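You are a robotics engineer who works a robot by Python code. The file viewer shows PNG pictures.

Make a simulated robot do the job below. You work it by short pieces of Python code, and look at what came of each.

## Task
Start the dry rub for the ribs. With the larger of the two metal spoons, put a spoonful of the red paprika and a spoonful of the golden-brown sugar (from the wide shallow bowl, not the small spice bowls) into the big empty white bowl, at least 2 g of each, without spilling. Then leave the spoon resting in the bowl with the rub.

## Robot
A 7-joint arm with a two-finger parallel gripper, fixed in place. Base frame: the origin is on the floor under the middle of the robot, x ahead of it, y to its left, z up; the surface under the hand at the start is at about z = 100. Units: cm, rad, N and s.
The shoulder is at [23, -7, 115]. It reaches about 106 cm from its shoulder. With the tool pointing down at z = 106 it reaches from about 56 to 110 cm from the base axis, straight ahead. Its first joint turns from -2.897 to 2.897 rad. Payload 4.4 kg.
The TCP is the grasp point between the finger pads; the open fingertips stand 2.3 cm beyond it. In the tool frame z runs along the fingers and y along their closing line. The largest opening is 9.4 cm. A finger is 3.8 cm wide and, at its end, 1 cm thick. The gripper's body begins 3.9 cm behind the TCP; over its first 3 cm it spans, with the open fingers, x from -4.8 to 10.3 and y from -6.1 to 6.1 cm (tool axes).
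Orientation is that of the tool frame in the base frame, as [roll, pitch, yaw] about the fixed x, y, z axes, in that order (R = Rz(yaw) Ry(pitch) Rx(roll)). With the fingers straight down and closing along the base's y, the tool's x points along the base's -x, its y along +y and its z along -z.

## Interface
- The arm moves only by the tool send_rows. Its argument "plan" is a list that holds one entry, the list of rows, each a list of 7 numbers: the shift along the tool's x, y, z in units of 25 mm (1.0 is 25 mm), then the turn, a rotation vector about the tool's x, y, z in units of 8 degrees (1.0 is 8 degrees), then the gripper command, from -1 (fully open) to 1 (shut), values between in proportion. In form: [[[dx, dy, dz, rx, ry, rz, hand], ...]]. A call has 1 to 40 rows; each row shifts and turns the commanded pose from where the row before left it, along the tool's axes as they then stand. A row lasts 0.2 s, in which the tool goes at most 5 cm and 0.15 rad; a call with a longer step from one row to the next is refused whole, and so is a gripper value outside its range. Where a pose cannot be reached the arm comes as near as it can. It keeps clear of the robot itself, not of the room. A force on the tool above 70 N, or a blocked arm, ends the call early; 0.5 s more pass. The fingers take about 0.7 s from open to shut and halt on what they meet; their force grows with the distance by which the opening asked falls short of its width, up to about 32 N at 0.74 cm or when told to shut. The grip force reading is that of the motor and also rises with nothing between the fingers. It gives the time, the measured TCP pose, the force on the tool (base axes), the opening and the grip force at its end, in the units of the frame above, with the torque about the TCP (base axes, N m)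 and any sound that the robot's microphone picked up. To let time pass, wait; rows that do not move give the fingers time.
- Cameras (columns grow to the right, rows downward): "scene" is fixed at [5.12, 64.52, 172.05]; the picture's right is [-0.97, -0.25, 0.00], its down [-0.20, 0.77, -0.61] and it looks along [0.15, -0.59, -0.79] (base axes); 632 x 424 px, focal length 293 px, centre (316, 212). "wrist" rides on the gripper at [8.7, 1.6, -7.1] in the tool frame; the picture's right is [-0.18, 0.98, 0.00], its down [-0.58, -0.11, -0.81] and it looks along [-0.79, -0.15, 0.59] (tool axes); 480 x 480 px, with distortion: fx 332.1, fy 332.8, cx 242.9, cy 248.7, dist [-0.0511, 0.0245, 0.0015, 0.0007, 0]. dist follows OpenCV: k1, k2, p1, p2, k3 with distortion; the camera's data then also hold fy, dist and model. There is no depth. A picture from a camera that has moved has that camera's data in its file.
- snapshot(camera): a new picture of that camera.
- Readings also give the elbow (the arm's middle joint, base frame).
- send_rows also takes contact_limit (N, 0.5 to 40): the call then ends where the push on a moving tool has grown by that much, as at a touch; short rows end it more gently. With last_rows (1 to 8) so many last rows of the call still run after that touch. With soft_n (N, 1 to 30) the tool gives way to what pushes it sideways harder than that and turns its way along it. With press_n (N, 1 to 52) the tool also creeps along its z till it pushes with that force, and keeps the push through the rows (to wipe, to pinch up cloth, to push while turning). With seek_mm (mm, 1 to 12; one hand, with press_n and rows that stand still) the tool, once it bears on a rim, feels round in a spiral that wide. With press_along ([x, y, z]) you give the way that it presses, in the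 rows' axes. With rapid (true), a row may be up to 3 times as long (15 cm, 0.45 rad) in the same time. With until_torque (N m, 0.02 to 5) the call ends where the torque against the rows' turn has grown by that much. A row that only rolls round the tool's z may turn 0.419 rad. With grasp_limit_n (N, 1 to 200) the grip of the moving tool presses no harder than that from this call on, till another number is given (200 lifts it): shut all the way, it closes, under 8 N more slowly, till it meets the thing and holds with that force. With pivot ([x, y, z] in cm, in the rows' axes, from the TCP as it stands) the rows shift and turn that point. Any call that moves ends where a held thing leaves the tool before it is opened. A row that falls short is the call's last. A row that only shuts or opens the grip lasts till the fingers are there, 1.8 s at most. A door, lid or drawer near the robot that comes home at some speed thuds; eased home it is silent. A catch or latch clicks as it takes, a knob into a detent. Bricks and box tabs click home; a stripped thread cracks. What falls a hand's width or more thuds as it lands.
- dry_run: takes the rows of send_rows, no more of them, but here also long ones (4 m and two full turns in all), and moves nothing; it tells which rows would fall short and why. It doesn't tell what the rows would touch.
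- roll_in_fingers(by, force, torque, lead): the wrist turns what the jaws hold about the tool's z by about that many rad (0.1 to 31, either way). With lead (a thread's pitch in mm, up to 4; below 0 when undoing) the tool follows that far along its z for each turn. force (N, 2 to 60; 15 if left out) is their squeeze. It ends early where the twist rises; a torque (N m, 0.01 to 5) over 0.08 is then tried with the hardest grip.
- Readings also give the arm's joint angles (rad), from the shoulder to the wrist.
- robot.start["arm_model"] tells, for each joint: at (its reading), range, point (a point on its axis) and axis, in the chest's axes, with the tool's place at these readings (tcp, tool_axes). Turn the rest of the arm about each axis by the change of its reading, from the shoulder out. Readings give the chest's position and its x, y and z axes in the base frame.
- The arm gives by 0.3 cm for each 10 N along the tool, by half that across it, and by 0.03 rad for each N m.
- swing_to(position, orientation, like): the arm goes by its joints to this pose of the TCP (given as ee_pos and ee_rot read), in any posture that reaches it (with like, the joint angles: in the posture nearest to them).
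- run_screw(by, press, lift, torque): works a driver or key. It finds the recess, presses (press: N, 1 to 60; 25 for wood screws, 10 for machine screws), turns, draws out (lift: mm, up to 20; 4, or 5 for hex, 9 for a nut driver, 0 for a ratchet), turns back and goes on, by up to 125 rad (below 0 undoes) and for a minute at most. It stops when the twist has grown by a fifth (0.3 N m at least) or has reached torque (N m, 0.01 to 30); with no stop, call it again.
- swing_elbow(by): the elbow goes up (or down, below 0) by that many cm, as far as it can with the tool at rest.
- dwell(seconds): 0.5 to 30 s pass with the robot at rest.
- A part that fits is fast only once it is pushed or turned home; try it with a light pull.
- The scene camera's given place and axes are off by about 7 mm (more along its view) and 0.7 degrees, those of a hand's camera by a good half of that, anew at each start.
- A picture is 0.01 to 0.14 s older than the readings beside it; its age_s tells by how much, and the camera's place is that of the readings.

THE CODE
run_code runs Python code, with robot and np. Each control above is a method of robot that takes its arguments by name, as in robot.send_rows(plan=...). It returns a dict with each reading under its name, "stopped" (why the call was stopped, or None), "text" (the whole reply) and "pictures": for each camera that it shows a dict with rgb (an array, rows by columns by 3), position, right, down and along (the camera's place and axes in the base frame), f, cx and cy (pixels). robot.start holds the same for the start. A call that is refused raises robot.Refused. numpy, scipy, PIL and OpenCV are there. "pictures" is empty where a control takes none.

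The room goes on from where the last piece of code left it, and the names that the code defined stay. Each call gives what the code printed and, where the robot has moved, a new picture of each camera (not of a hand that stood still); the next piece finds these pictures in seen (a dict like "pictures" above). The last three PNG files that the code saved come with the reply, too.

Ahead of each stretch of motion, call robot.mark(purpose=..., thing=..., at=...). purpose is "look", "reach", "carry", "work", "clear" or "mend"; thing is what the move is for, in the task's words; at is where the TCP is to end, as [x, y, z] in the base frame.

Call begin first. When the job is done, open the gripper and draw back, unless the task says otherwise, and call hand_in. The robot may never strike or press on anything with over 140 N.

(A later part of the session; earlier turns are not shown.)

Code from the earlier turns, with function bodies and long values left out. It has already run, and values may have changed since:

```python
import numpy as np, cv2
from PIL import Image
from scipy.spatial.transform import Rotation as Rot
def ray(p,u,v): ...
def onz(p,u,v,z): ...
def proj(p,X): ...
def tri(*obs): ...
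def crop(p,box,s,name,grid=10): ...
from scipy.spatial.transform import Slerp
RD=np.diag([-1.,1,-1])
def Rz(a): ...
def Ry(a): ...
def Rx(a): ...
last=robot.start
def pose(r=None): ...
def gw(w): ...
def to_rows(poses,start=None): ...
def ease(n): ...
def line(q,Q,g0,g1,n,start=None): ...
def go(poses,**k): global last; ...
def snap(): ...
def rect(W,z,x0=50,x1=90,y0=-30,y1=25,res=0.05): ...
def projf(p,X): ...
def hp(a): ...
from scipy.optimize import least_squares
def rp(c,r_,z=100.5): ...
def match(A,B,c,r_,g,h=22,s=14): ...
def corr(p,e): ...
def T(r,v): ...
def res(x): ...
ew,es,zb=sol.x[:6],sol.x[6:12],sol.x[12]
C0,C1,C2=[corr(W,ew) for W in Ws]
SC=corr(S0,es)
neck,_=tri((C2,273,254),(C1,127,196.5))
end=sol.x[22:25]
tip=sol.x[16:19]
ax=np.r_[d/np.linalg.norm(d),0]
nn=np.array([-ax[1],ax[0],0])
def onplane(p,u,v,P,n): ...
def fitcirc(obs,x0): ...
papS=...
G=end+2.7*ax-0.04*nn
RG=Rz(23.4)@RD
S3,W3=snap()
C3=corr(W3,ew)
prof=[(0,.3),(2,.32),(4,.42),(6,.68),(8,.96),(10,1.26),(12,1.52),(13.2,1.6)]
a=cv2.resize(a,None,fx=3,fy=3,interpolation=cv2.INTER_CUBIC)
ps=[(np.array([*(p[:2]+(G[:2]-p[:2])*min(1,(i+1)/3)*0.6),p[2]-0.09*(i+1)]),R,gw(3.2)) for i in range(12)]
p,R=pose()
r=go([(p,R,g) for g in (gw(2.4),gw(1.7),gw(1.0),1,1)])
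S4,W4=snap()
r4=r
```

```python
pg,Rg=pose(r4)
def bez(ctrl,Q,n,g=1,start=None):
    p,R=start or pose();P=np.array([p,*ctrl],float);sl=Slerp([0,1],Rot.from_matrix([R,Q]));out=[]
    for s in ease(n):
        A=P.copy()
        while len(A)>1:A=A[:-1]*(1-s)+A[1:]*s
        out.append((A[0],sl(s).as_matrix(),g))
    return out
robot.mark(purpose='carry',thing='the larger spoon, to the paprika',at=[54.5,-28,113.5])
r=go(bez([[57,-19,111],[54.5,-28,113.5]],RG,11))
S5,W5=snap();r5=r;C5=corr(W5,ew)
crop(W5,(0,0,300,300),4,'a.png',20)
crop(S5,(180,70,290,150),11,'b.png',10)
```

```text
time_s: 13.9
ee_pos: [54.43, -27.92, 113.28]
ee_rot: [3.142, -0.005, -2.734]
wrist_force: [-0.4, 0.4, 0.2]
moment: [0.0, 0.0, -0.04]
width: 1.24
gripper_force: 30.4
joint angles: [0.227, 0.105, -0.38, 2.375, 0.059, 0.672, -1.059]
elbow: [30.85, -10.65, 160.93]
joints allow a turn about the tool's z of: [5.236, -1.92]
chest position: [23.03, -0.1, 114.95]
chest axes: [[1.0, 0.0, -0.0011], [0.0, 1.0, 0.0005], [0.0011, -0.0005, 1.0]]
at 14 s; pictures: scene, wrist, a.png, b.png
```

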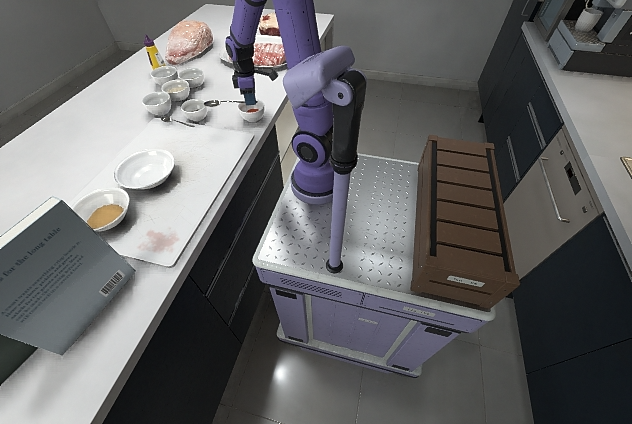

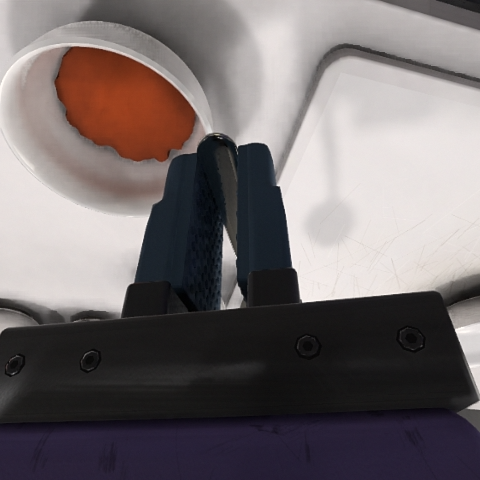

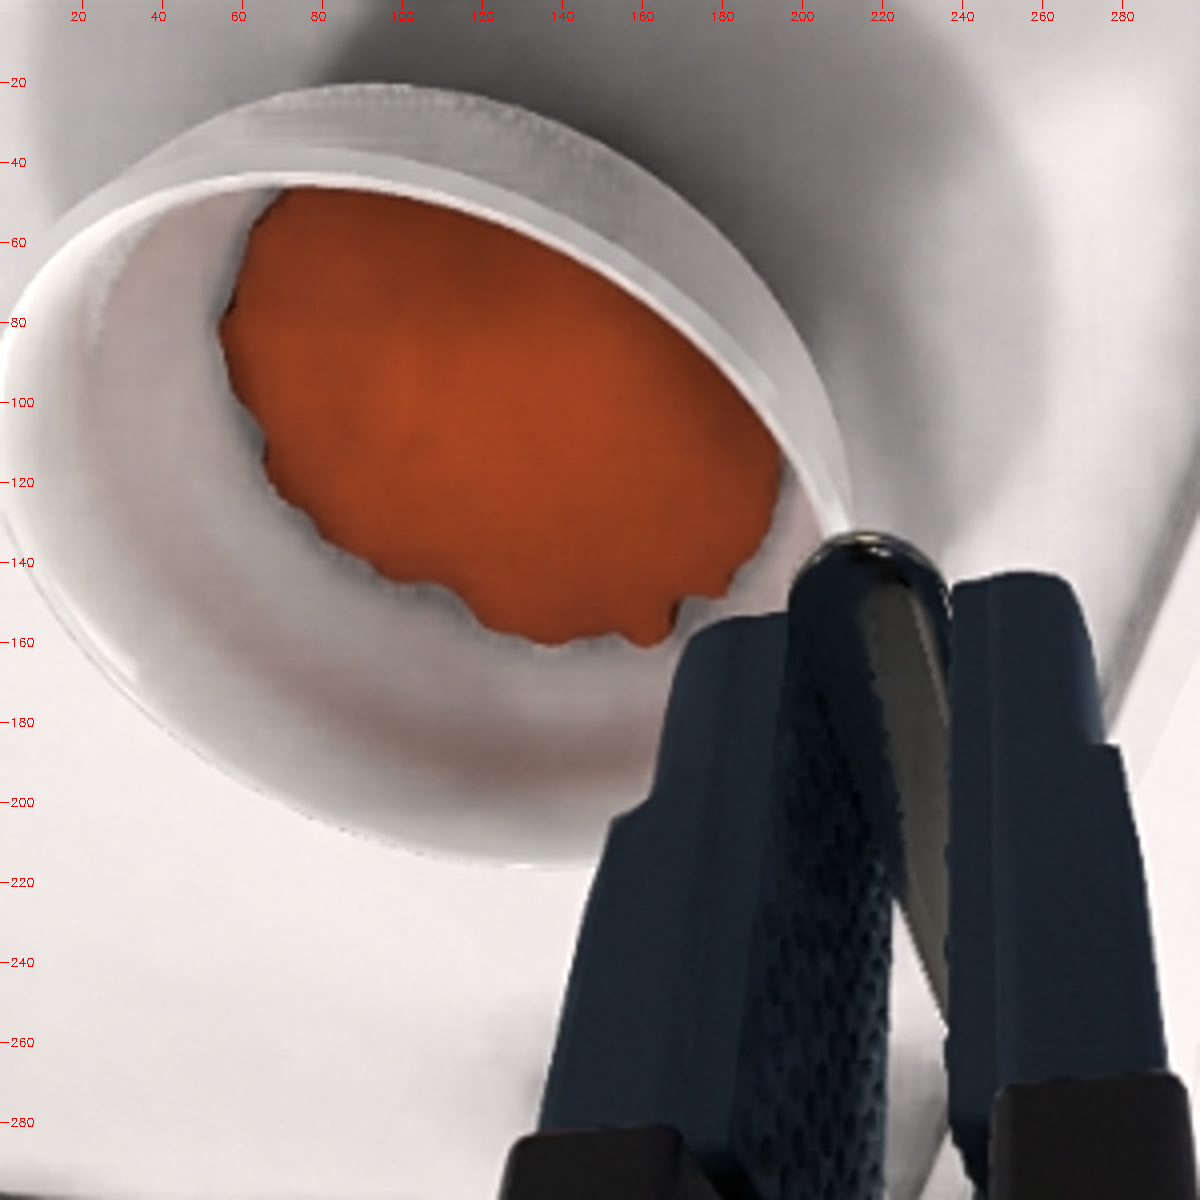

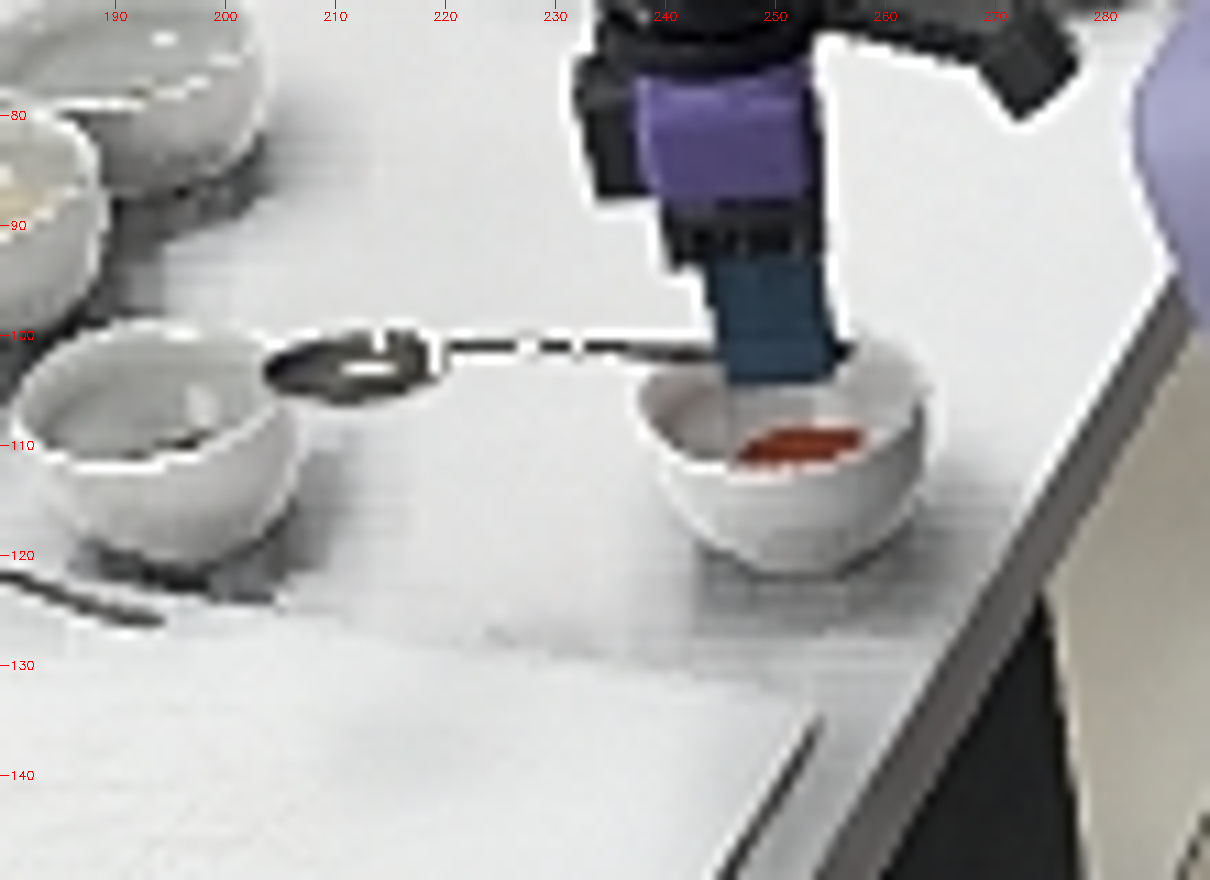

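```python
tipT=Rg.T@(tip-pg);neckT=Rg.T@(neck-pg);print(tipT,neckT,projf(SC,T(r5,tipT)),projf(SC,T(r5,neckT)))
# rim top centre line
pap=fitcirc([(SC,papS,0.5),(C2,[(0,125),(10,142),(17,161),(20,180),(16,196),(8,205),(0,210)],1.5),(C5,[(0,92),(10,70),(35,51),(75,43),(110,48),(150,66),(180,91),(203,122),(5,135),(25,166),(60,193),(100,210),(140,215)],1)],[57,-33,106,5])
for z in(101.5,102,102.5):
    P=np.array([onz(C5,u,v,z) for u,v in[(69,47),(61,58),(54,81),(59,98),(65,117),(78,131),(98,144),(120,156),(138,161),(161,161),(180,148),(191,132),(194,115)]])
    s=least_squares(lambda x:np.linalg.norm(P[:,:2]-x[:2],axis=1)-x[2],[58,-34,4]);print(z,s.x)
# silhouette -> profile envelope
sil=[(C5,u,v) for u,v in[(10,58),(40,36),(60,26),(92,20),(120,24),(150,37),(180,60),(200,88),(210,115)]]+[(C2,u,v) for u,v in[(0,37),(12,52),(22,71),(30,96),(35,120),(36,135),(34,153),(28,171)]]+[(SC,u,v) for u,v in[(240.5,115),(244,119),(248,121.3),(252,121.5),(257,120.7),(261,117.5),(263.5,112)]]
for z in np.arange(100,106.1,0.4):
    rr=[np.linalg.norm((onz(c,u,v,z)-pap[:3])[:2]) for c,u,v in sil];print(round(z,1),round(min(rr[:9]),2),round(min(rr[9:17]),2),round(min(rr[17:]),2))
g=W5['rgb'].astype(float);crop(np.clip((g-150)*2.4,0,255).astype(np.uint8),(0,0,240,240),5,'a.png',20)
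crop(W5,(280,0,480,140),6,'b.png',20)
crop(W3,(100,0,400,140),4,'c.png',20)
```

```text
[-17.35   0.01   1.07] [-10.57   0.1    0.73] [[203.14 104.08]] [[221.4 101.7]]
[ 58.21 -33.99 105.81   5.27] sd [0.05 0.04 0.06 0.02] rms 0.660622897142874
101.5 [ 58.33 -33.97   4.13]
102 [ 58.   -33.86   4.02]
102.5 [ 57.67 -33.75   3.91]
100.0 3.71 3.34 2.78
100.4 3.89 3.64 3.38
100.8 4.07 3.94 3.77
101.2 4.25 4.15 4.02
101.6 4.44 4.34 4.34
102.0 4.62 4.56 4.62
102.4 4.8 4.74 4.63
102.8 4.99 4.91 4.73
103.2 5.12 5.05 4.92
103.6 5.23 5.14 5.17
104.0 5.3 5.21 5.49
104.4 5.38 5.23 5.87
104.8 5.45 5.29 6.28
105.2 5.52 5.39 6.74
105.6 5.51 5.53 7.22
106.0 5.52 5.71 7.72
at 14 s; pictures: a.png, b.png, c.png
```

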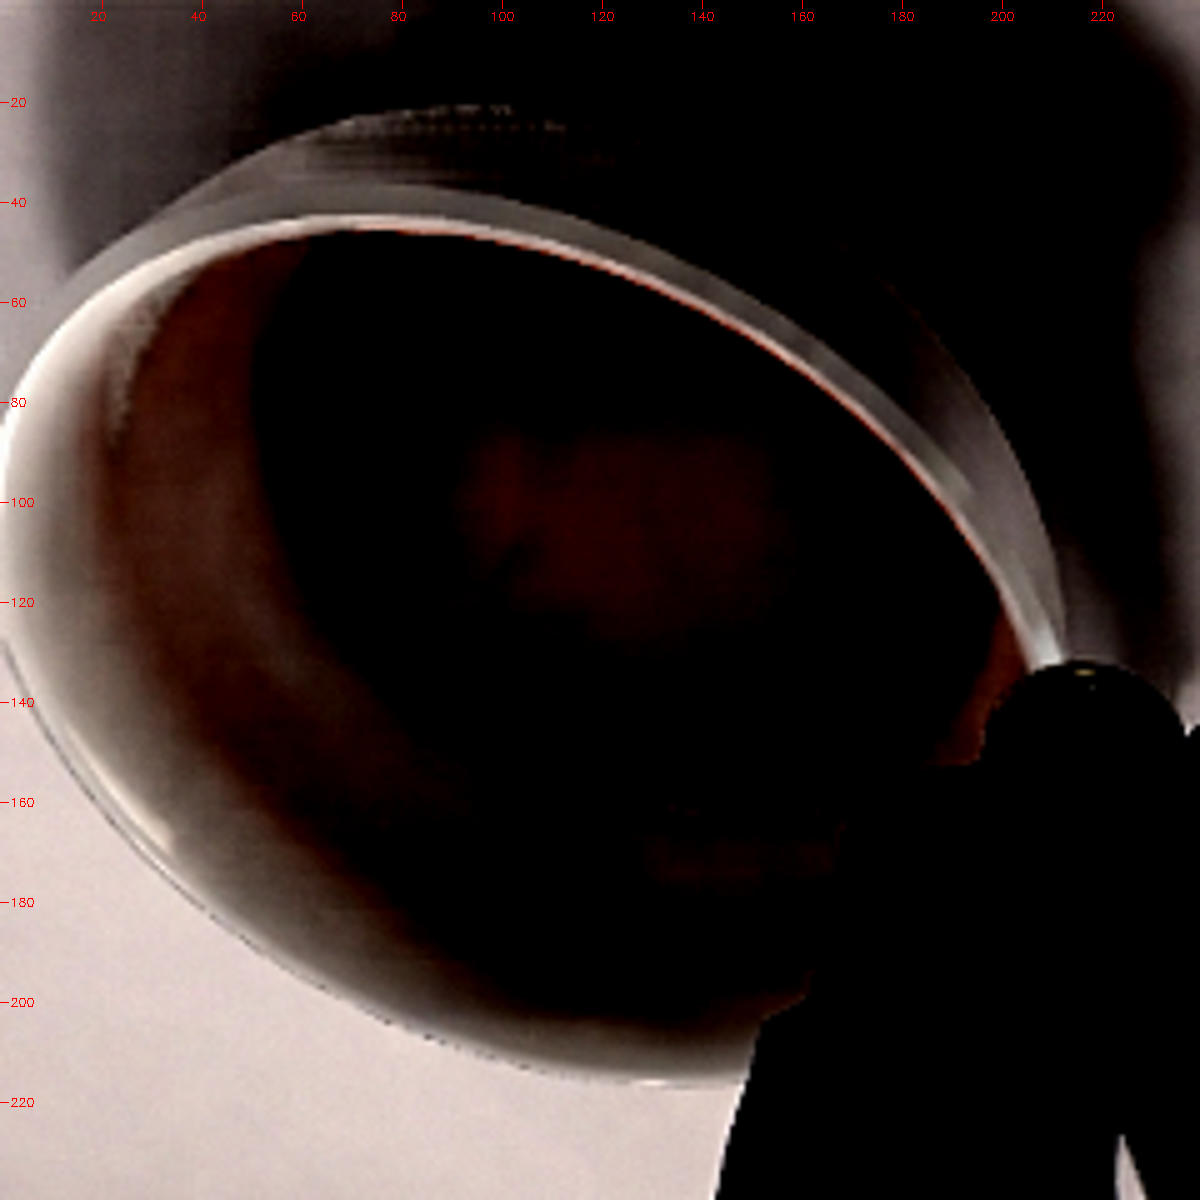

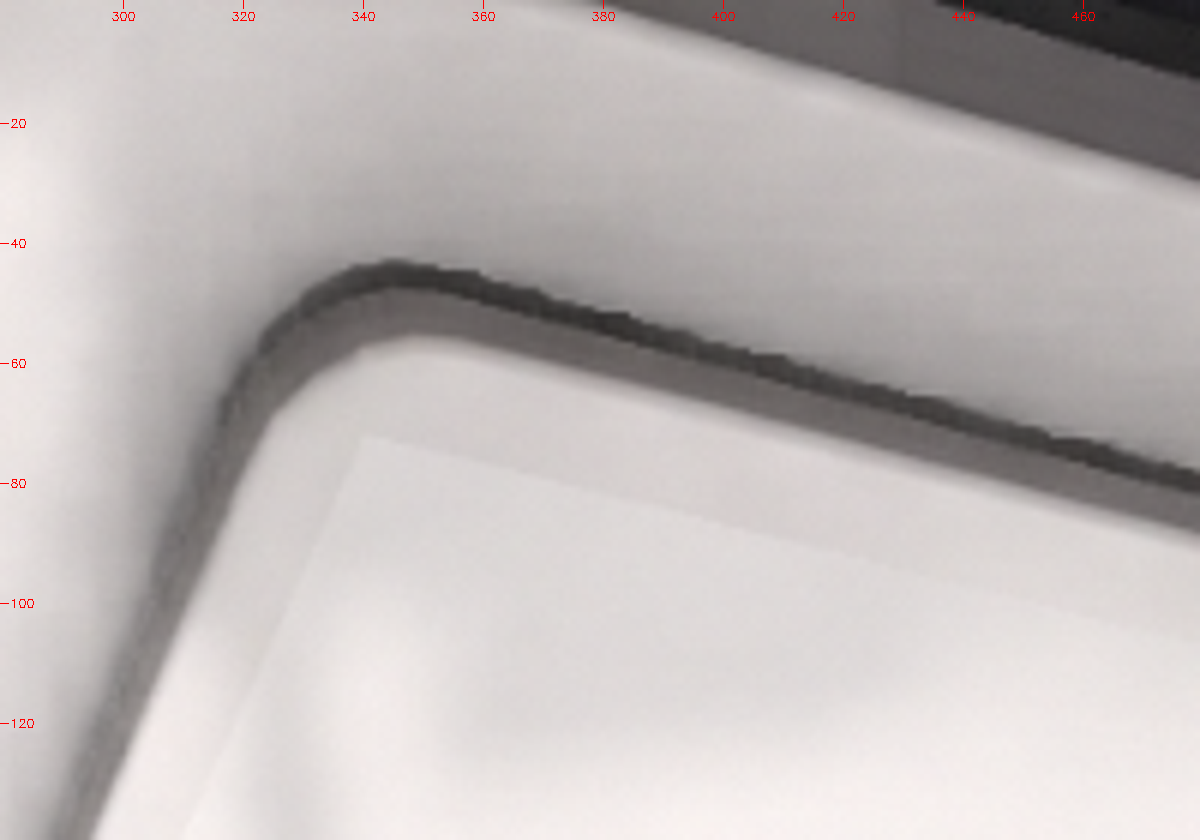

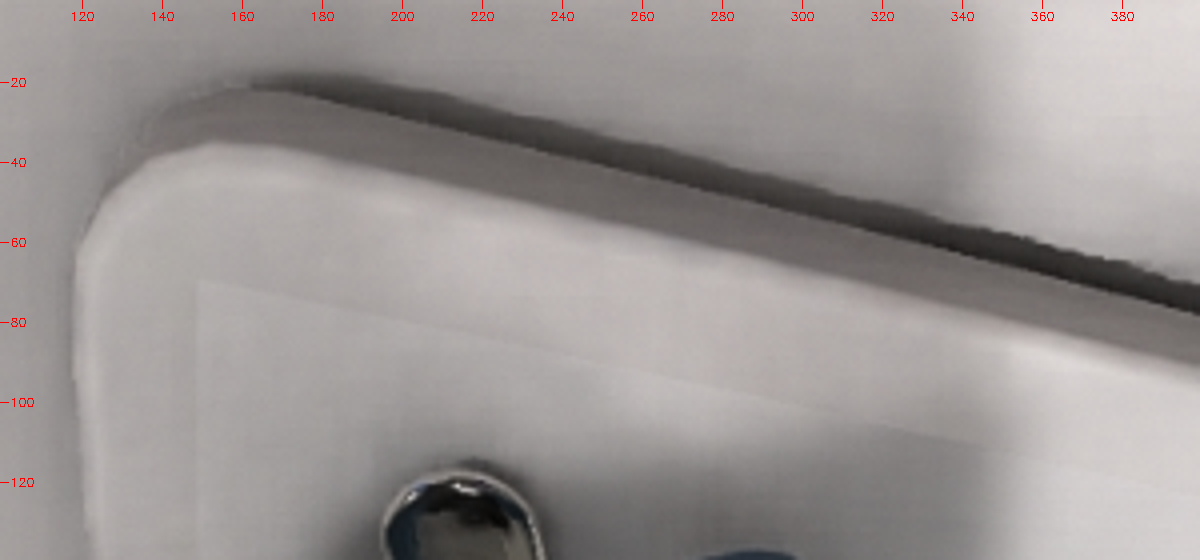

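```python
from scipy.interpolate import PchipInterpolator
def Rs(hd,th,roll=0): return Rz(hd)@Ry(th)@Rx(roll)@RD
def sp(tipP,hd,th,roll=0,ref=None):
    R=Rs(hd,th,roll);return (np.array(tipP,float)-R@(tipT if ref is None else ref),R,1)
# spoon underside points in tool frame (conservative half ellipsoid)
pts_=[]
for a in np.linspace(0,2*np.pi,48,endpoint=False):
    for q in np.linspace(0,np.pi/2,9):
        t=3.4-3.4*np.cos(a)*np.cos(q);y=2.1*np.sin(a)*np.cos(q);h=t/6.8*0.3-1.38*np.sin(q)**1.4
        pts_.append(tipT+[t,y,-h])
nh=len(pts_)
for t in np.arange(6.8,20,0.1):
    h=np.interp(20-t,*np.array(prof).T)-0.2-1.25
    for y in(-.5,.5):pts_.append(tipT+[t,y,-h])
SP=np.array(pts_)
def clear(ps,c,rimr,rimz):
    X=ps[0]+SP@ps[1].T;r_=np.linalg.norm(X[:,:2]-c[:2],axis=1)
    d=np.hypot(r_-rimr,X[:,2]-rimz)-0.2
    bad=((r_>rimr)&(X[:,2]<rimz)).any()
    back=(X[:,:2]-c[:2])@(ps[1]@[-1,0,0])[:2]<0
    return -1 if bad else d[back].min()
def tp(c,hd,u,z,v=0): return np.r_[c[:2],z]+Rz(hd)@[u,v,0]
HD=23.4
for u,z in [(-2,100.7),(-1.5,100.7),(-1,100.7),(0,100.7),(1,100.7),(2,100.7),(2.8,100.9),(3.4,101.3),(3.85,101.9),(4.25,102.7),(4.55,103.6),(4.65,104.5),(4.6,105.5),(4.5,106.5)]:
    print(u,z,next(th for th in range(-10,90) if clear(sp(tp(pap,HD,u,z),HD,th),pap,5.27,105.75)>0.35))
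cmd=(np.array([54.5,-28,113.4]),RG)
ps=[sp(tp(pap,HD,-1.3,109),HD,60),sp(tp(pap,HD,-1.5,100.7),HD,68),sp(tp(pap,HD,2,100.7),HD,40),sp(tp(pap,HD,4.5,104),HD,15),sp(tp(pap,HD,4,109),HD,-3)]
print(robot.dry_run(plan=[to_rows(ps,cmd)])['text'])
for C,u,v in[(C3,300,54),(C3,300,69),(C5,420,63.5),(C5,420,73),(C2,300,21),(C2,300,28)]:
    print([round(onz(C,u,v,z)[0],2) for z in(99.8,100.1,100.4,101.2)])
```

```text
-2 100.7 68
-1.5 100.7 62
-1 100.7 57
0 100.7 48
1 100.7 43
2 100.7 39
2.8 100.9 36
3.4 101.3 32
3.85 101.9 28
4.25 102.7 23
4.55 103.6 17
4.65 104.5 12
4.6 105.5 6
4.5 106.5 2
every row is in reach
[np.float64(52.8), np.float64(52.68), np.float64(52.57), np.float64(52.26)]
[np.float64(53.25), np.float64(53.13), np.float64(53.0), np.float64(52.66)]
[np.float64(52.58), np.float64(52.48), np.float64(52.39), np.float64(52.13)]
[np.float64(53.08), np.float64(52.98), np.float64(52.87), np.float64(52.6)]
[np.float64(52.81), np.float64(52.72), np.float64(52.63), np.float64(52.39)]
[np.float64(53.08), np.float64(52.98), np.float64(52.89), np.float64(52.64)]
at 14 s; pictures: scene, wrist
```

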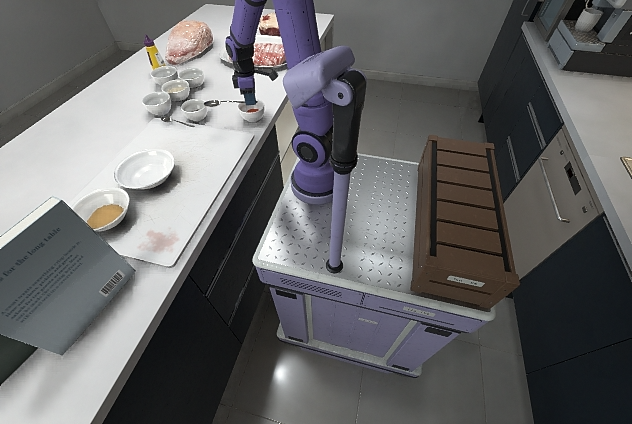

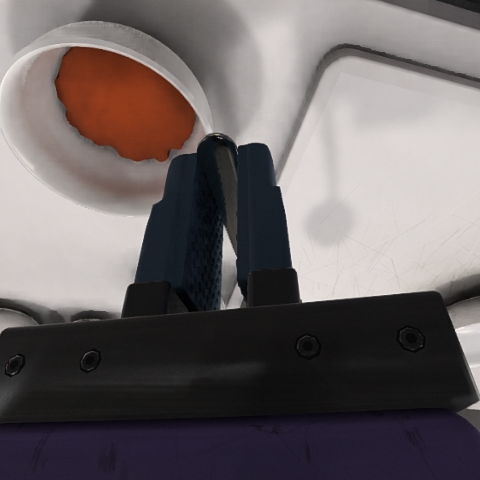

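```python
def run(poses,**k):
    global last,cmd
    rows=to_rows(poses,cmd)
    last=robot.send_rows(plan=[rows],**k)
    cmd=poses[-1][:2] if not last['stopped'] else pose(last)
    print(last['text']);state();return last
def state(r=None):
    p,R=pose(r);t=p+R@tipT;e=Rot.from_matrix(R@RD).as_euler('ZYX',degrees=True)
    print('tip',t,'heading,pitch,roll',e);return t,e
def spline(keys,n,smooth=True,ref=None):
    # keys: (time, x,y,z, heading,pitch,roll)
    K=np.array(keys,float);f=PchipInterpolator(K[:,0],K[:,1:]);s=ease(n) if smooth else np.arange(1,n+1)/n
    return [sp(v[:3],*v[3:],ref=ref) for v in f(K[0,0]+s*(K[-1,0]-K[0,0]))]
def cur(ref=None):
    return [*(cmd[0]+cmd[1]@(tipT if ref is None else ref)),*Rot.from_matrix(cmd[1]@RD).as_euler('ZYX',degrees=True)]
def lim(ps):
    a=np.array(to_rows(ps,cmd));print('max step',np.linalg.norm(a[:,:3],axis=1).max()*2.5,np.radians(np.linalg.norm(a[:,3:6],axis=1).max()*8))
ps=spline([[0,*cur()],[0.75,*tp(pap,HD,-0.4,108.3),HD,54,0],[1,*tp(pap,HD,-1.5,102.8),HD,64,0]],18)
lim(ps);print([round(clear(q,pap,5.27,105.75),1) for q in ps[6:]])
robot.mark(purpose='carry',thing='the larger spoon, into the paprika',at=list(map(float,ps[-1][0])))
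r=run(ps)
def overlay(S,r,box,s,name):
    a=crop(S,box,s,name,10);p,R=pose(r)
    for X in p+SP[:nh:9][::3]@R.T:
        u,v=projf(SC,X)[0];cv2.circle(a,(int((u-box[0]+.5)*s),int((v-box[1]+.5)*s)),2,(0,255,0),-1)
    for X in p+SP[nh::21]@R.T:
        u,v=projf(SC,X)[0];cv2.circle(a,(int((u-box[0]+.5)*s),int((v-box[1]+.5)*s)),2,(0,255,0),-1)
    Image.fromarray(a).save(name)
S6,W6=snap();r6=r;overlay(S6,r,(215,50,295,130),13,'a.png')
```

```text
max step 2.1675955884526354 0.10270136613953032
[np.float64(9.3), np.float64(7.5), np.float64(6.4), np.float64(5.7), np.float64(5.2), np.float64(4.4), np.float64(3.5), np.float64(2.4), np.float64(1.6), np.float64(1.0), np.float64(0.8), np.float64(0.8)]
time_s: 17.9
ee_pos: [50.47, -37.15, 118.82]
ee_rot: [-3.135, -1.115, -2.74]
wrist_force: [0.7, 1.0, -0.2]
moment: [0.03, 0.01, 0.01]
width: 1.24
gripper_force: 30.2
joint angles: [0.129, 0.387, -0.456, 2.143, -0.721, 1.435, -0.611]
elbow: [43.85, -11.52, 156.73]
joints allow a turn about the tool's z of: [5.411, -2.443]
chest position: [23.05, -0.1, 114.94]
chest axes: [[1.0, 0.0, -0.0013], [0.0, 1.0, 0.0006], [0.0013, -0.0006, 1.0]]
tip [ 56.61 -34.54 102.76] heading,pitch,roll [23.01 63.88 -0.38]
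at 18 s; pictures: scene, wrist, a.png
```

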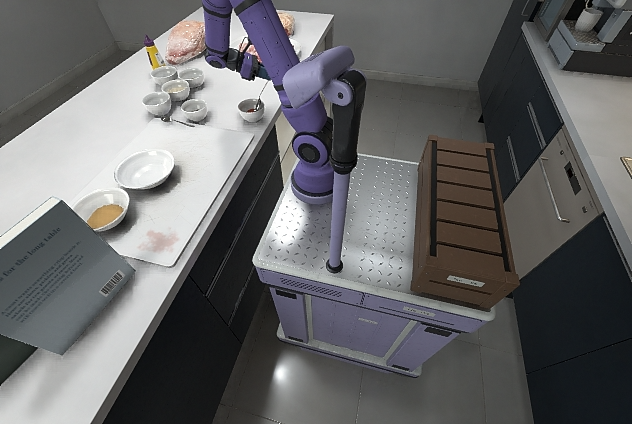

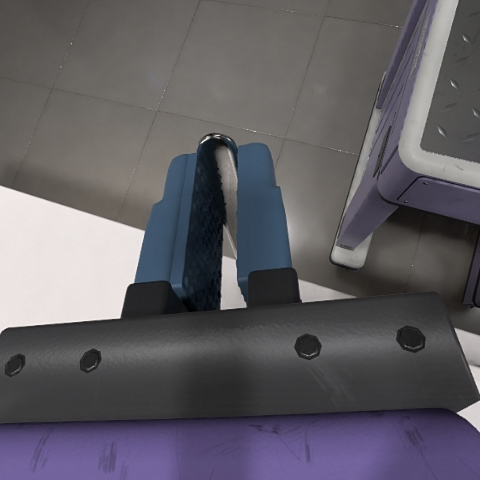

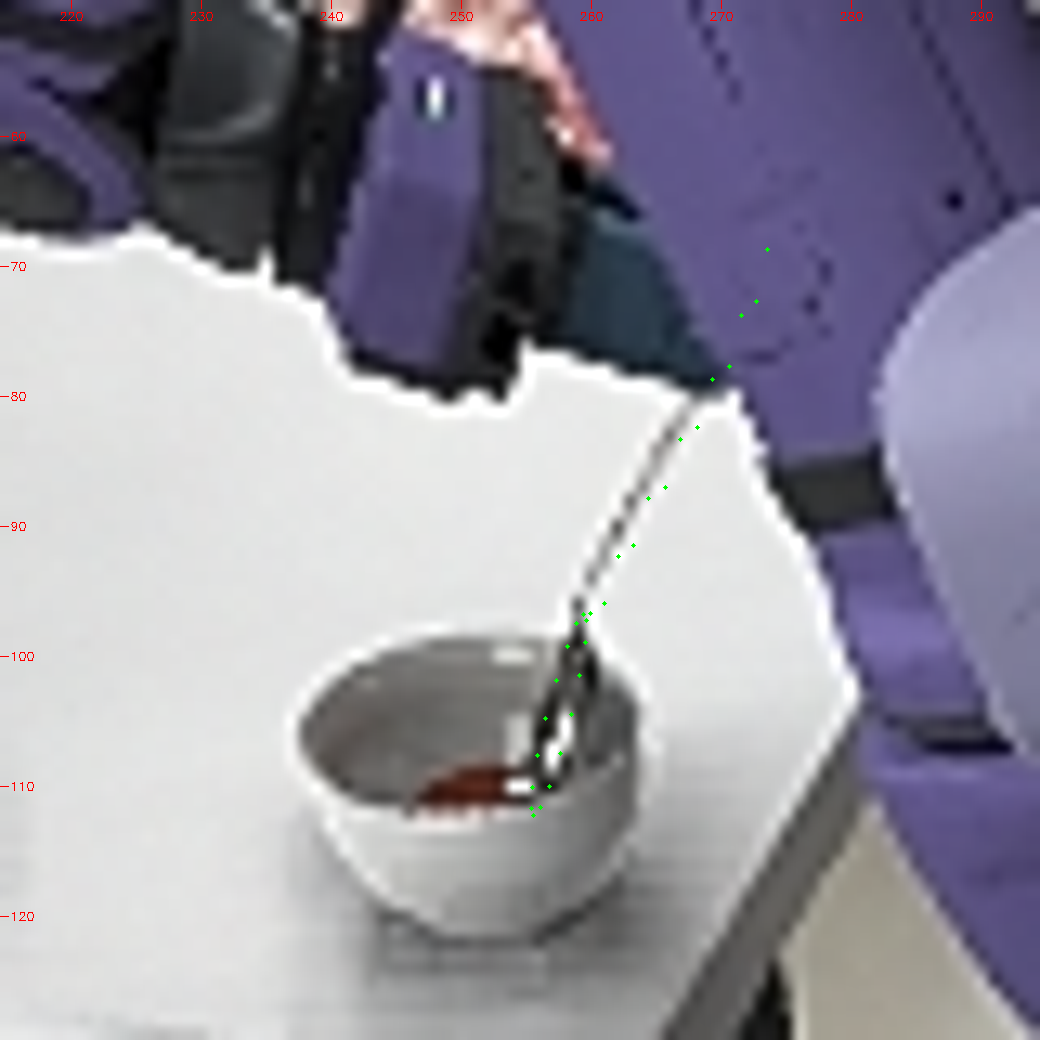

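```python
zs=[102.5,102.2,101.9,101.65,101.45,101.3]+list(np.arange(101.2,100.2,-0.08))
ps=[sp(tp(pap,HD,np.interp(z,[101.2,102.8],[-1.25,-1.5]),z),HD,64) for z in zs]
robot.mark(purpose='work',thing='scoop the red paprika with the spoon',at=list(map(float,ps[-5][0])))
r=run(ps,contact_limit=1.8)
S7,W7=snap();r7=r
def slip(Wa,Wb,name='b.png'):
    A=[np.array(Image.fromarray(W['rgb']).crop((185,120,255,290)).resize((490,1190),Image.BICUBIC)) for W in(Wa,Wb)];Image.fromarray(np.hstack(A)).save(name)
slip(W6,W7);overlay(S7,r,(215,50,295,130),13,'a.png')
```

```text
time_s: 22.1
ee_pos: [50.67, -36.93, 116.26]
ee_rot: [-3.136, -1.114, -2.742]
wrist_force: [0.9, 0.8, 0.9]
moment: [0.03, -0.08, 0.03]
width: 1.24
gripper_force: 30.6
joint angles: [0.136, 0.435, -0.447, 2.155, -0.707, 1.384, -0.579]
elbow: [45.85, -12.08, 155.54]
joints allow a turn about the tool's z of: [5.411, -2.618]
chest position: [23.05, -0.1, 114.94]
chest axes: [[1.0, 0.0, -0.0013], [0.0, 1.0, 0.0006], [0.0013, -0.0006, 1.0]]
tip [ 56.83 -34.33 100.21] heading,pitch,roll [22.89 63.83 -0.32]
at 22 s; pictures: scene, wrist, b.png, a.png
```

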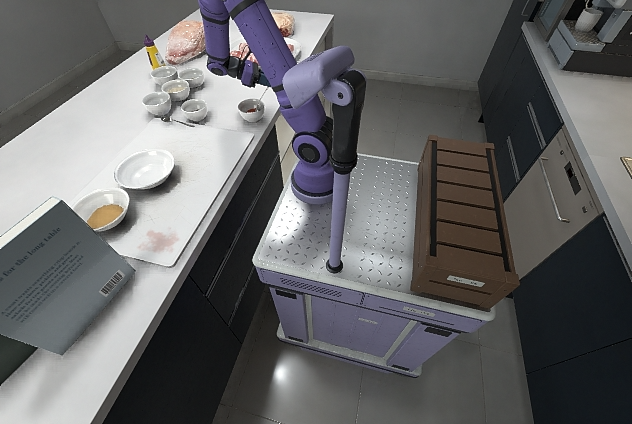

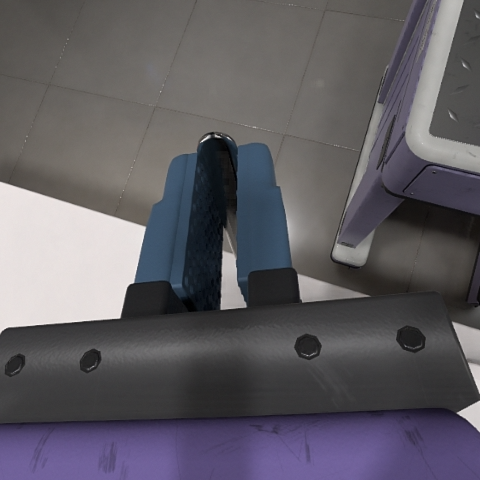

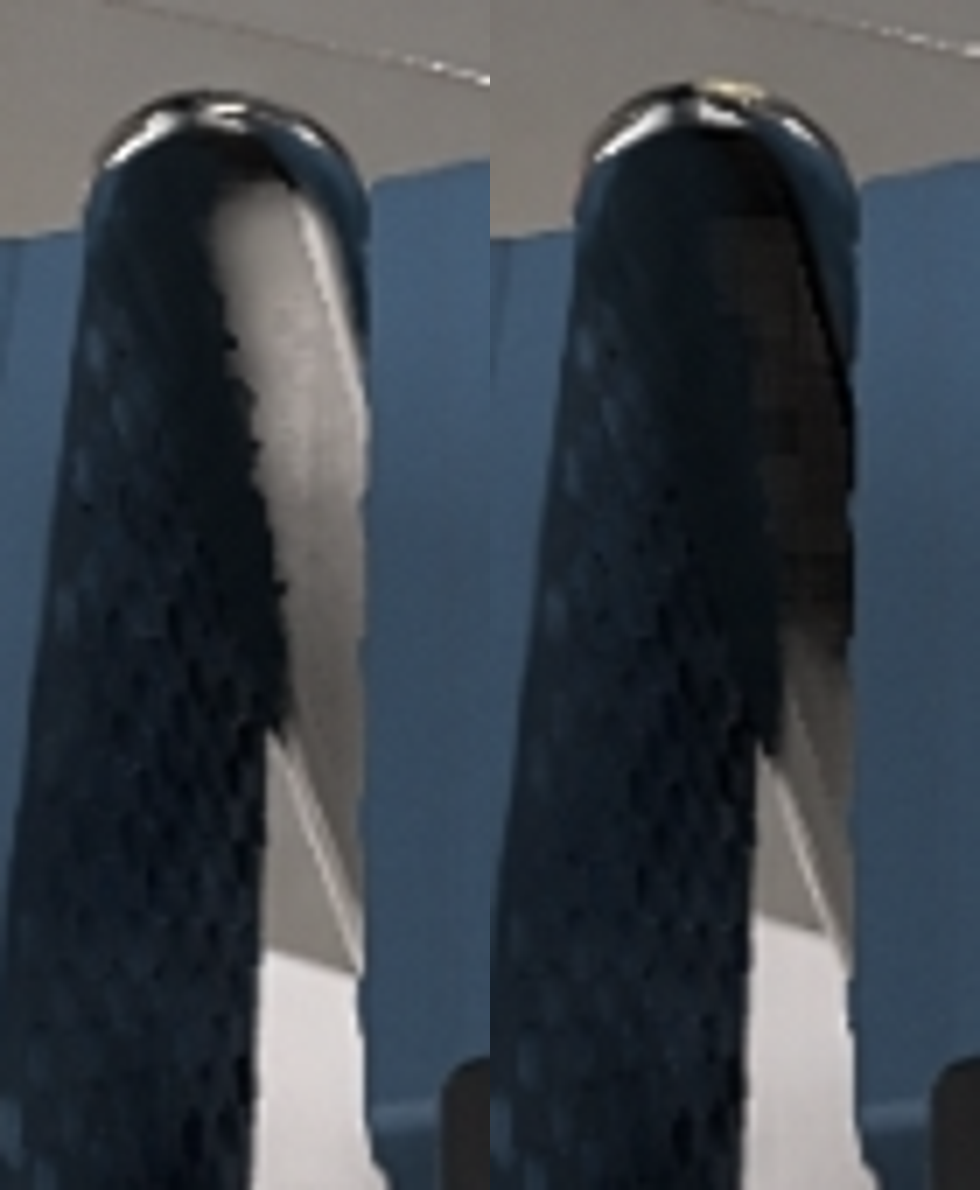

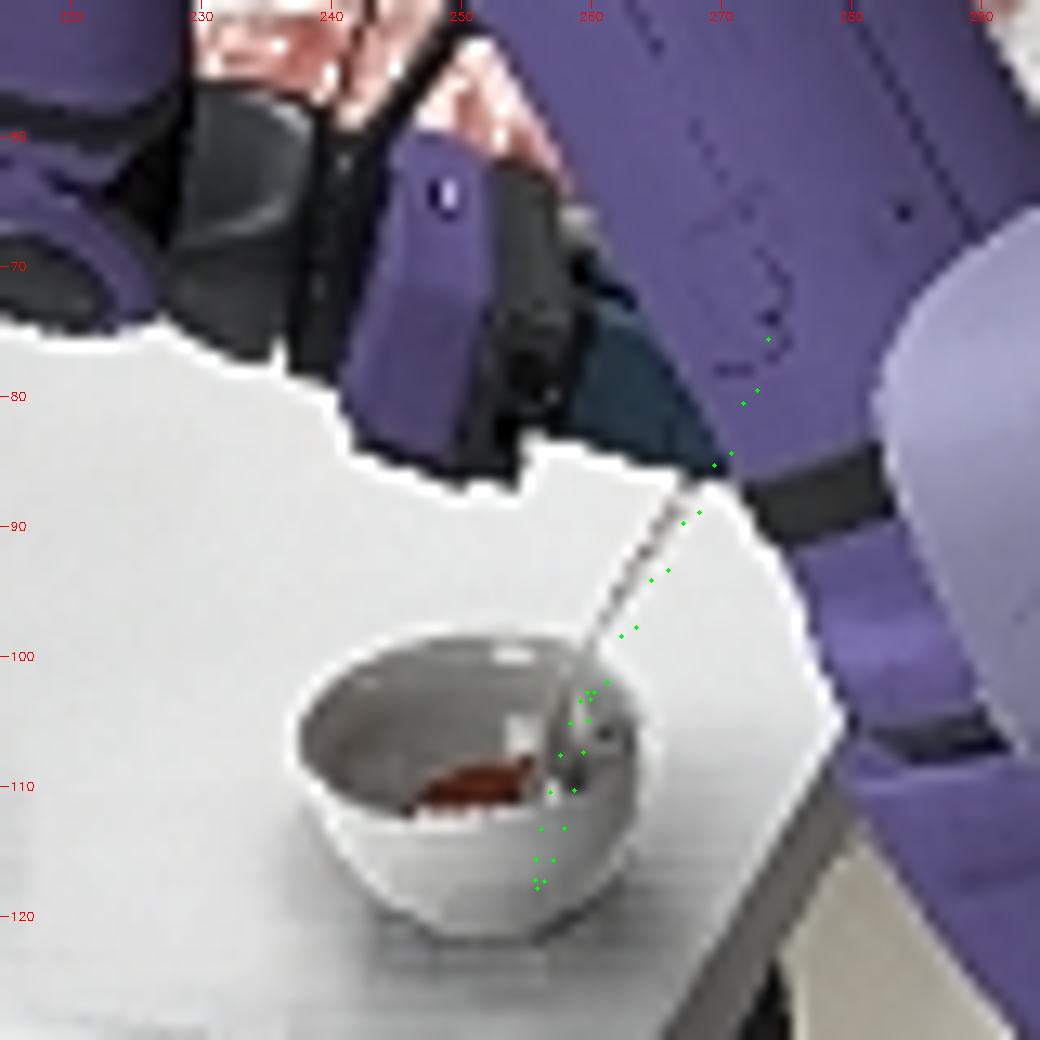

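```python
def wrench(n=8):
    F=[];M=[]
    for i in range(n):
        s=robot.snapshot(camera='wrist')
        if 'wrist_force' not in s: print(s.keys());return
        F.append(s['wrist_force']);M.append(s['moment'])
    print('F',np.mean(F,0),np.std(F,0),'M(Ncm)',100*np.mean(M,0),100*np.std(M,0))
wrench(3)
W7b=robot.snapshot(camera='wrist')['pictures']['wrist']
for W in (W4,W5,W6,W7,W7b):
    g=W['rgb'].astype(float).mean(2)
    print(g[128:138,214:218].mean(1).round(0), g[238,222:234].round(0))
A=[np.array(Image.fromarray(W['rgb']).crop((215,215,245,270)).resize((360,660),Image.BICUBIC)) for W in(W5,W6,W7,W7b)]
B=[np.array(Image.fromarray(W['rgb']).crop((195,125,240,160)).resize((360,280),Image.BICUBIC)) for W in(W5,W6,W7,W7b)]
Image.fromarray(np.vstack([np.hstack(B),np.hstack(A)])).save('a.png')
# predicted edge for turn delta about pivot
C4=corr(W4,ew)
def edge(delta,px=0.6):
    s=np.linspace(3.5,8,50);hw=np.interp(s,[2,3.7,5.5,7.8],[.66,.61,.525,.415]);P=np.stack([2.7-s,-hw,2.33-np.interp(s,*np.array(prof).T)],1)
    P=np.vstack([P,[2.66,0,2.1]]);c=np.array([px,0,2.1]);P=(P-c)@Ry(-delta).T+c
    uv=projf(C4,pg+P@Rg.T);return np.interp([230,238,246],uv[:-1,1],uv[:-1,0]),uv[-1]
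for dl in(0,1,2,3,4,6):print(dl,edge(dl))
```

```text
dict_keys(['stopped', 'text', 'taken', 'pictures'])
[111.  98.  85.  78.  97. 136. 114.  51.  78.  68.] [ 48. 100. 128. 124. 121. 116. 143. 159.  66.  63.  71.  73.]
[172. 174. 173. 180. 150.  78. 169.  72.  17.  32.] [ 52. 193. 227. 222. 223. 229. 204. 137.  61.  65.  73.  73.]
[123. 124. 125. 127. 119.  63.  77. 200. 121. 134.] [ 29. 110. 130. 126. 127. 126. 151. 163. 124. 127.  83.  80.]
[118. 117. 116. 127. 136.  70.  82. 146. 164.  82.] [ 25. 102. 121. 118. 119. 136. 157. 124.  89.  80.  83.  84.]
[127. 127. 130. 115.  79.  87.  98. 159. 179.  97.] [ 29. 112. 132. 129. 130. 146. 168. 130.  85.  86.  90.  92.]
0 (array([228.07, 230.95, 233.84]), array([215.44, 132.64]))
1 (array([227.76, 230.6 , 233.43]), array([215.5 , 131.96]))
2 (array([227.47, 230.25, 233.04]), array([215.56, 131.29]))
3 (array([227.18, 229.92, 232.65]), array([215.62, 130.65]))
4 (array([226.9 , 229.59, 232.28]), array([215.69, 130.03]))
6 (array([226.36, 228.96, 231.56]), array([215.85, 128.85]))
at 25 s; pictures: a.png
```

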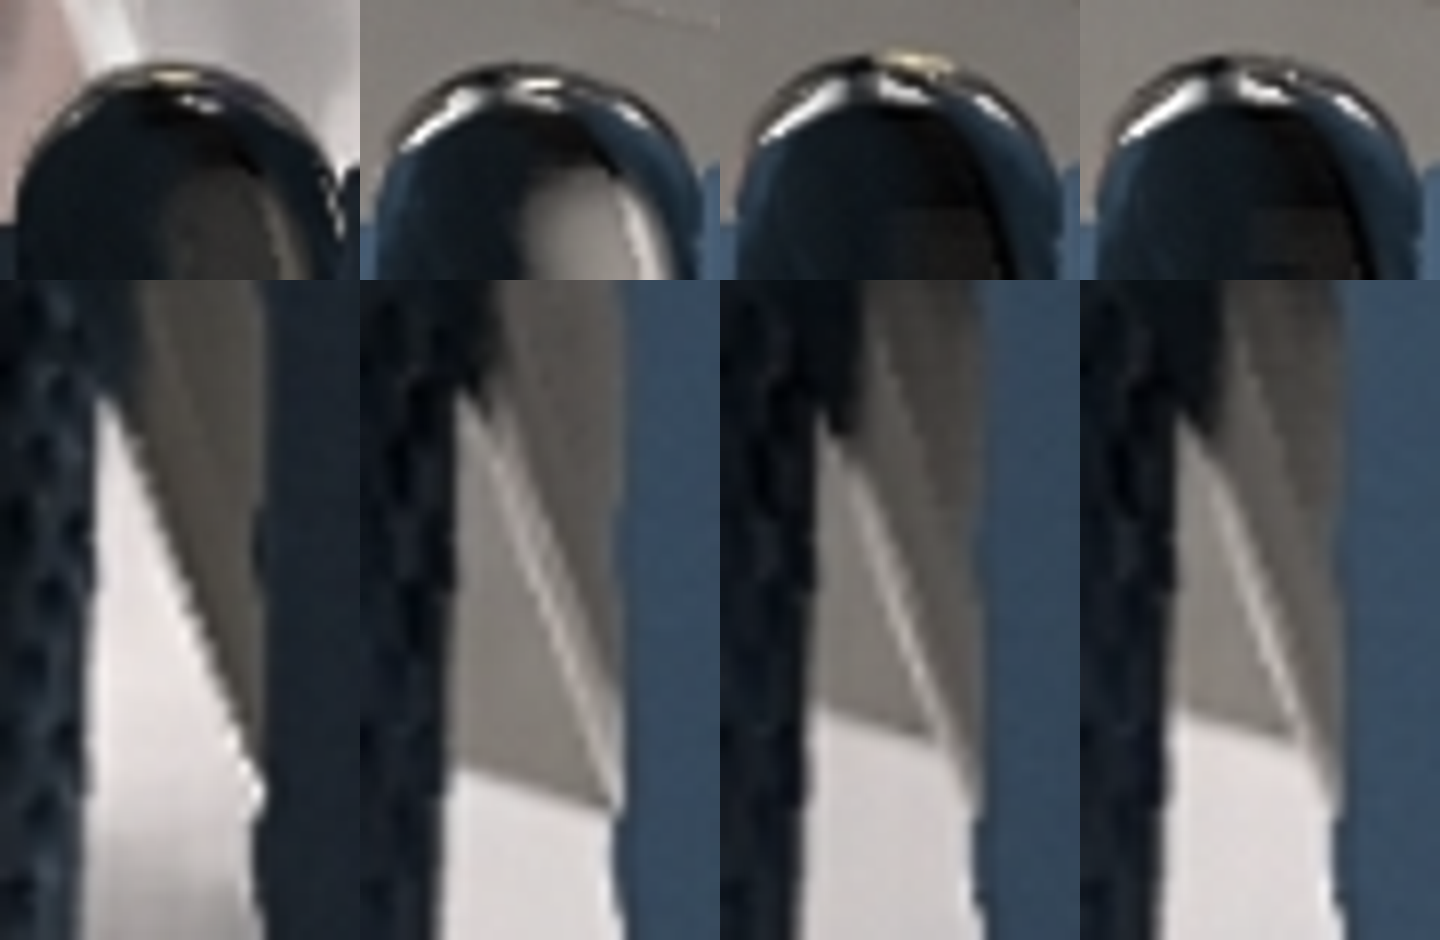

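```python
tipT0=tipT.copy();SP0=SP.copy()
def setdelta(dl):
    global tipT,SP,DL
    c=np.array([0.6,0,2.1]);tipT=Ry(-dl)@(tipT0-c)+c;SP=(SP0-c)@Ry(-dl).T+c;DL=dl
setdelta(2);t,e=state(r7);print(tipT,cur(),(t-pap[:3])@Rz(HD))
PIN=np.array([(0,100.45),(2.5,100.45),(3.15,100.7),(3.5,101.03),(3.78,101.42),(4.05,101.8),(4.28,102.2),(4.45,102.55),(4.72,103.3),(4.87,104.05),(5.0,105),(5.08,105.8)])
def gap(ps,c,PR):
    X=ps[0]+SP[:nh]@ps[1].T;Q=np.stack([np.linalg.norm(X[:,:2]-c[:2],axis=1),X[:,2]],1);Q=Q[Q[:,1]<PR[-1,1]+.1]
    if not len(Q):return 9
    d=PR[1:]-PR[:-1];n=np.stack([-d[:,1],d[:,0]],1)/np.linalg.norm(d,axis=1)[:,None]
    return (np.einsum('ijk,jk->ij',Q[:,None]-PR[None,:-1],n)).min()
print(gap(pose(r7),pap,PIN))
off=np.array([0.12,-0.08,0.0])
keys=[[0,*cur()]]+[[k,*(tp(pap,HD,u,z)+off),HD,th+DL,0] for k,u,z,th in[(1,0,100.58,52),(2,1,100.6,44.5),(3,2.0,100.64,39.5)]]
ps=spline(keys,12);lim(ps)
print([(round(float(clear((q[0]-off,q[1]),pap,5.27,105.75)),2),round(float(gap((q[0]-off,q[1]),pap,PIN)),2)) for q in ps])
robot.mark(purpose='work',thing='scoop the red paprika with the spoon',at=list(map(float,ps[-1][0])))
r=run(ps);S8,W8=snap();r8=r
def slip(*Wl,name='b.png'):
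    A=[np.array(Image.fromarray(W['rgb']).crop((215,215,245,270)).resize((360,660),Image.BICUBIC)) for W in Wl]
    B=[np.array(Image.fromarray(W['rgb']).crop((195,125,240,160)).resize((360,280),Image.BICUBIC)) for W in Wl]
    Image.fromarray(np.vstack([np.hstack(B),np.hstack(A)])).save(name)
    for W in Wl:
        g=W['rgb'].astype(float).mean(2);print(g[128:138,214:218].mean(1).round(0), g[238,222:234].round(0))
slip(W5,W7b,W8);overlay(S8,r,(225,60,305,130),14,'a.png')
```

```text
tip [ 57.33 -34.11 100.53] heading,pitch,roll [22.89 63.83 -0.32]
[-17.31   0.01   0.45] [np.float64(57.56379823087036), np.float64(-34.269990536028466), np.float64(100.55640347685069), np.float64(23.400000000000002), np.float64(63.999999999999986), np.float64(0.0)] [-0.86  0.24 -5.28]
0.07195994942148332
max step 0.698506635408146 0.053613698289219705
[(1.05, 0.1), (1.0, 0.1), (0.97, 0.1), (0.96, 0.1), (0.81, 0.1), (0.68, 0.1), (0.59, 0.09), (0.51, 0.08), (0.46, 0.08), (0.43, 0.08), (0.42, 0.08), (0.42, 0.09)]
time_s: 28.2
ee_pos: [48.43, -38.24, 112.3]
ee_rot: [-3.139, -0.723, -2.739]
wrist_force: [-0.8, 0.4, 0.8]
moment: [0.02, 0.03, -0.01]
width: 1.24
gripper_force: 30.6
joint angles: [0.269, 0.342, -0.422, 2.244, -0.586, 1.028, -0.675]
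elbow: [41.18, -13.69, 157.75]
joints allow a turn about the tool's z of: [5.585, -2.443]
chest position: [23.21, -0.08, 114.95]
chest axes: [[1.0, 0.0, -0.0012], [0.0, 1.0, 0.0006], [0.0012, -0.0006, 1.0]]
tip [ 60.1  -33.27 100.51] heading,pitch,roll [23.07 41.42 -0.15]
[172. 174. 173. 180. 150.  78. 169.  72.  17.  32.] [ 52. 193. 227. 222. 223. 229. 204. 137.  61.  65.  73.  73.]
[127. 127. 130. 115.  79.  87.  98. 159. 179.  97.] [ 29. 112. 132. 129. 130. 146. 168. 130.  85.  86.  90.  92.]
[125. 126. 129.  99.  84.  70.  94.  33.  10.  28.] [ 41. 169. 200. 194. 197. 177. 125. 231. 255. 255. 255. 255.]
at 28 s; pictures: scene, wrist, b.png, a.png
```

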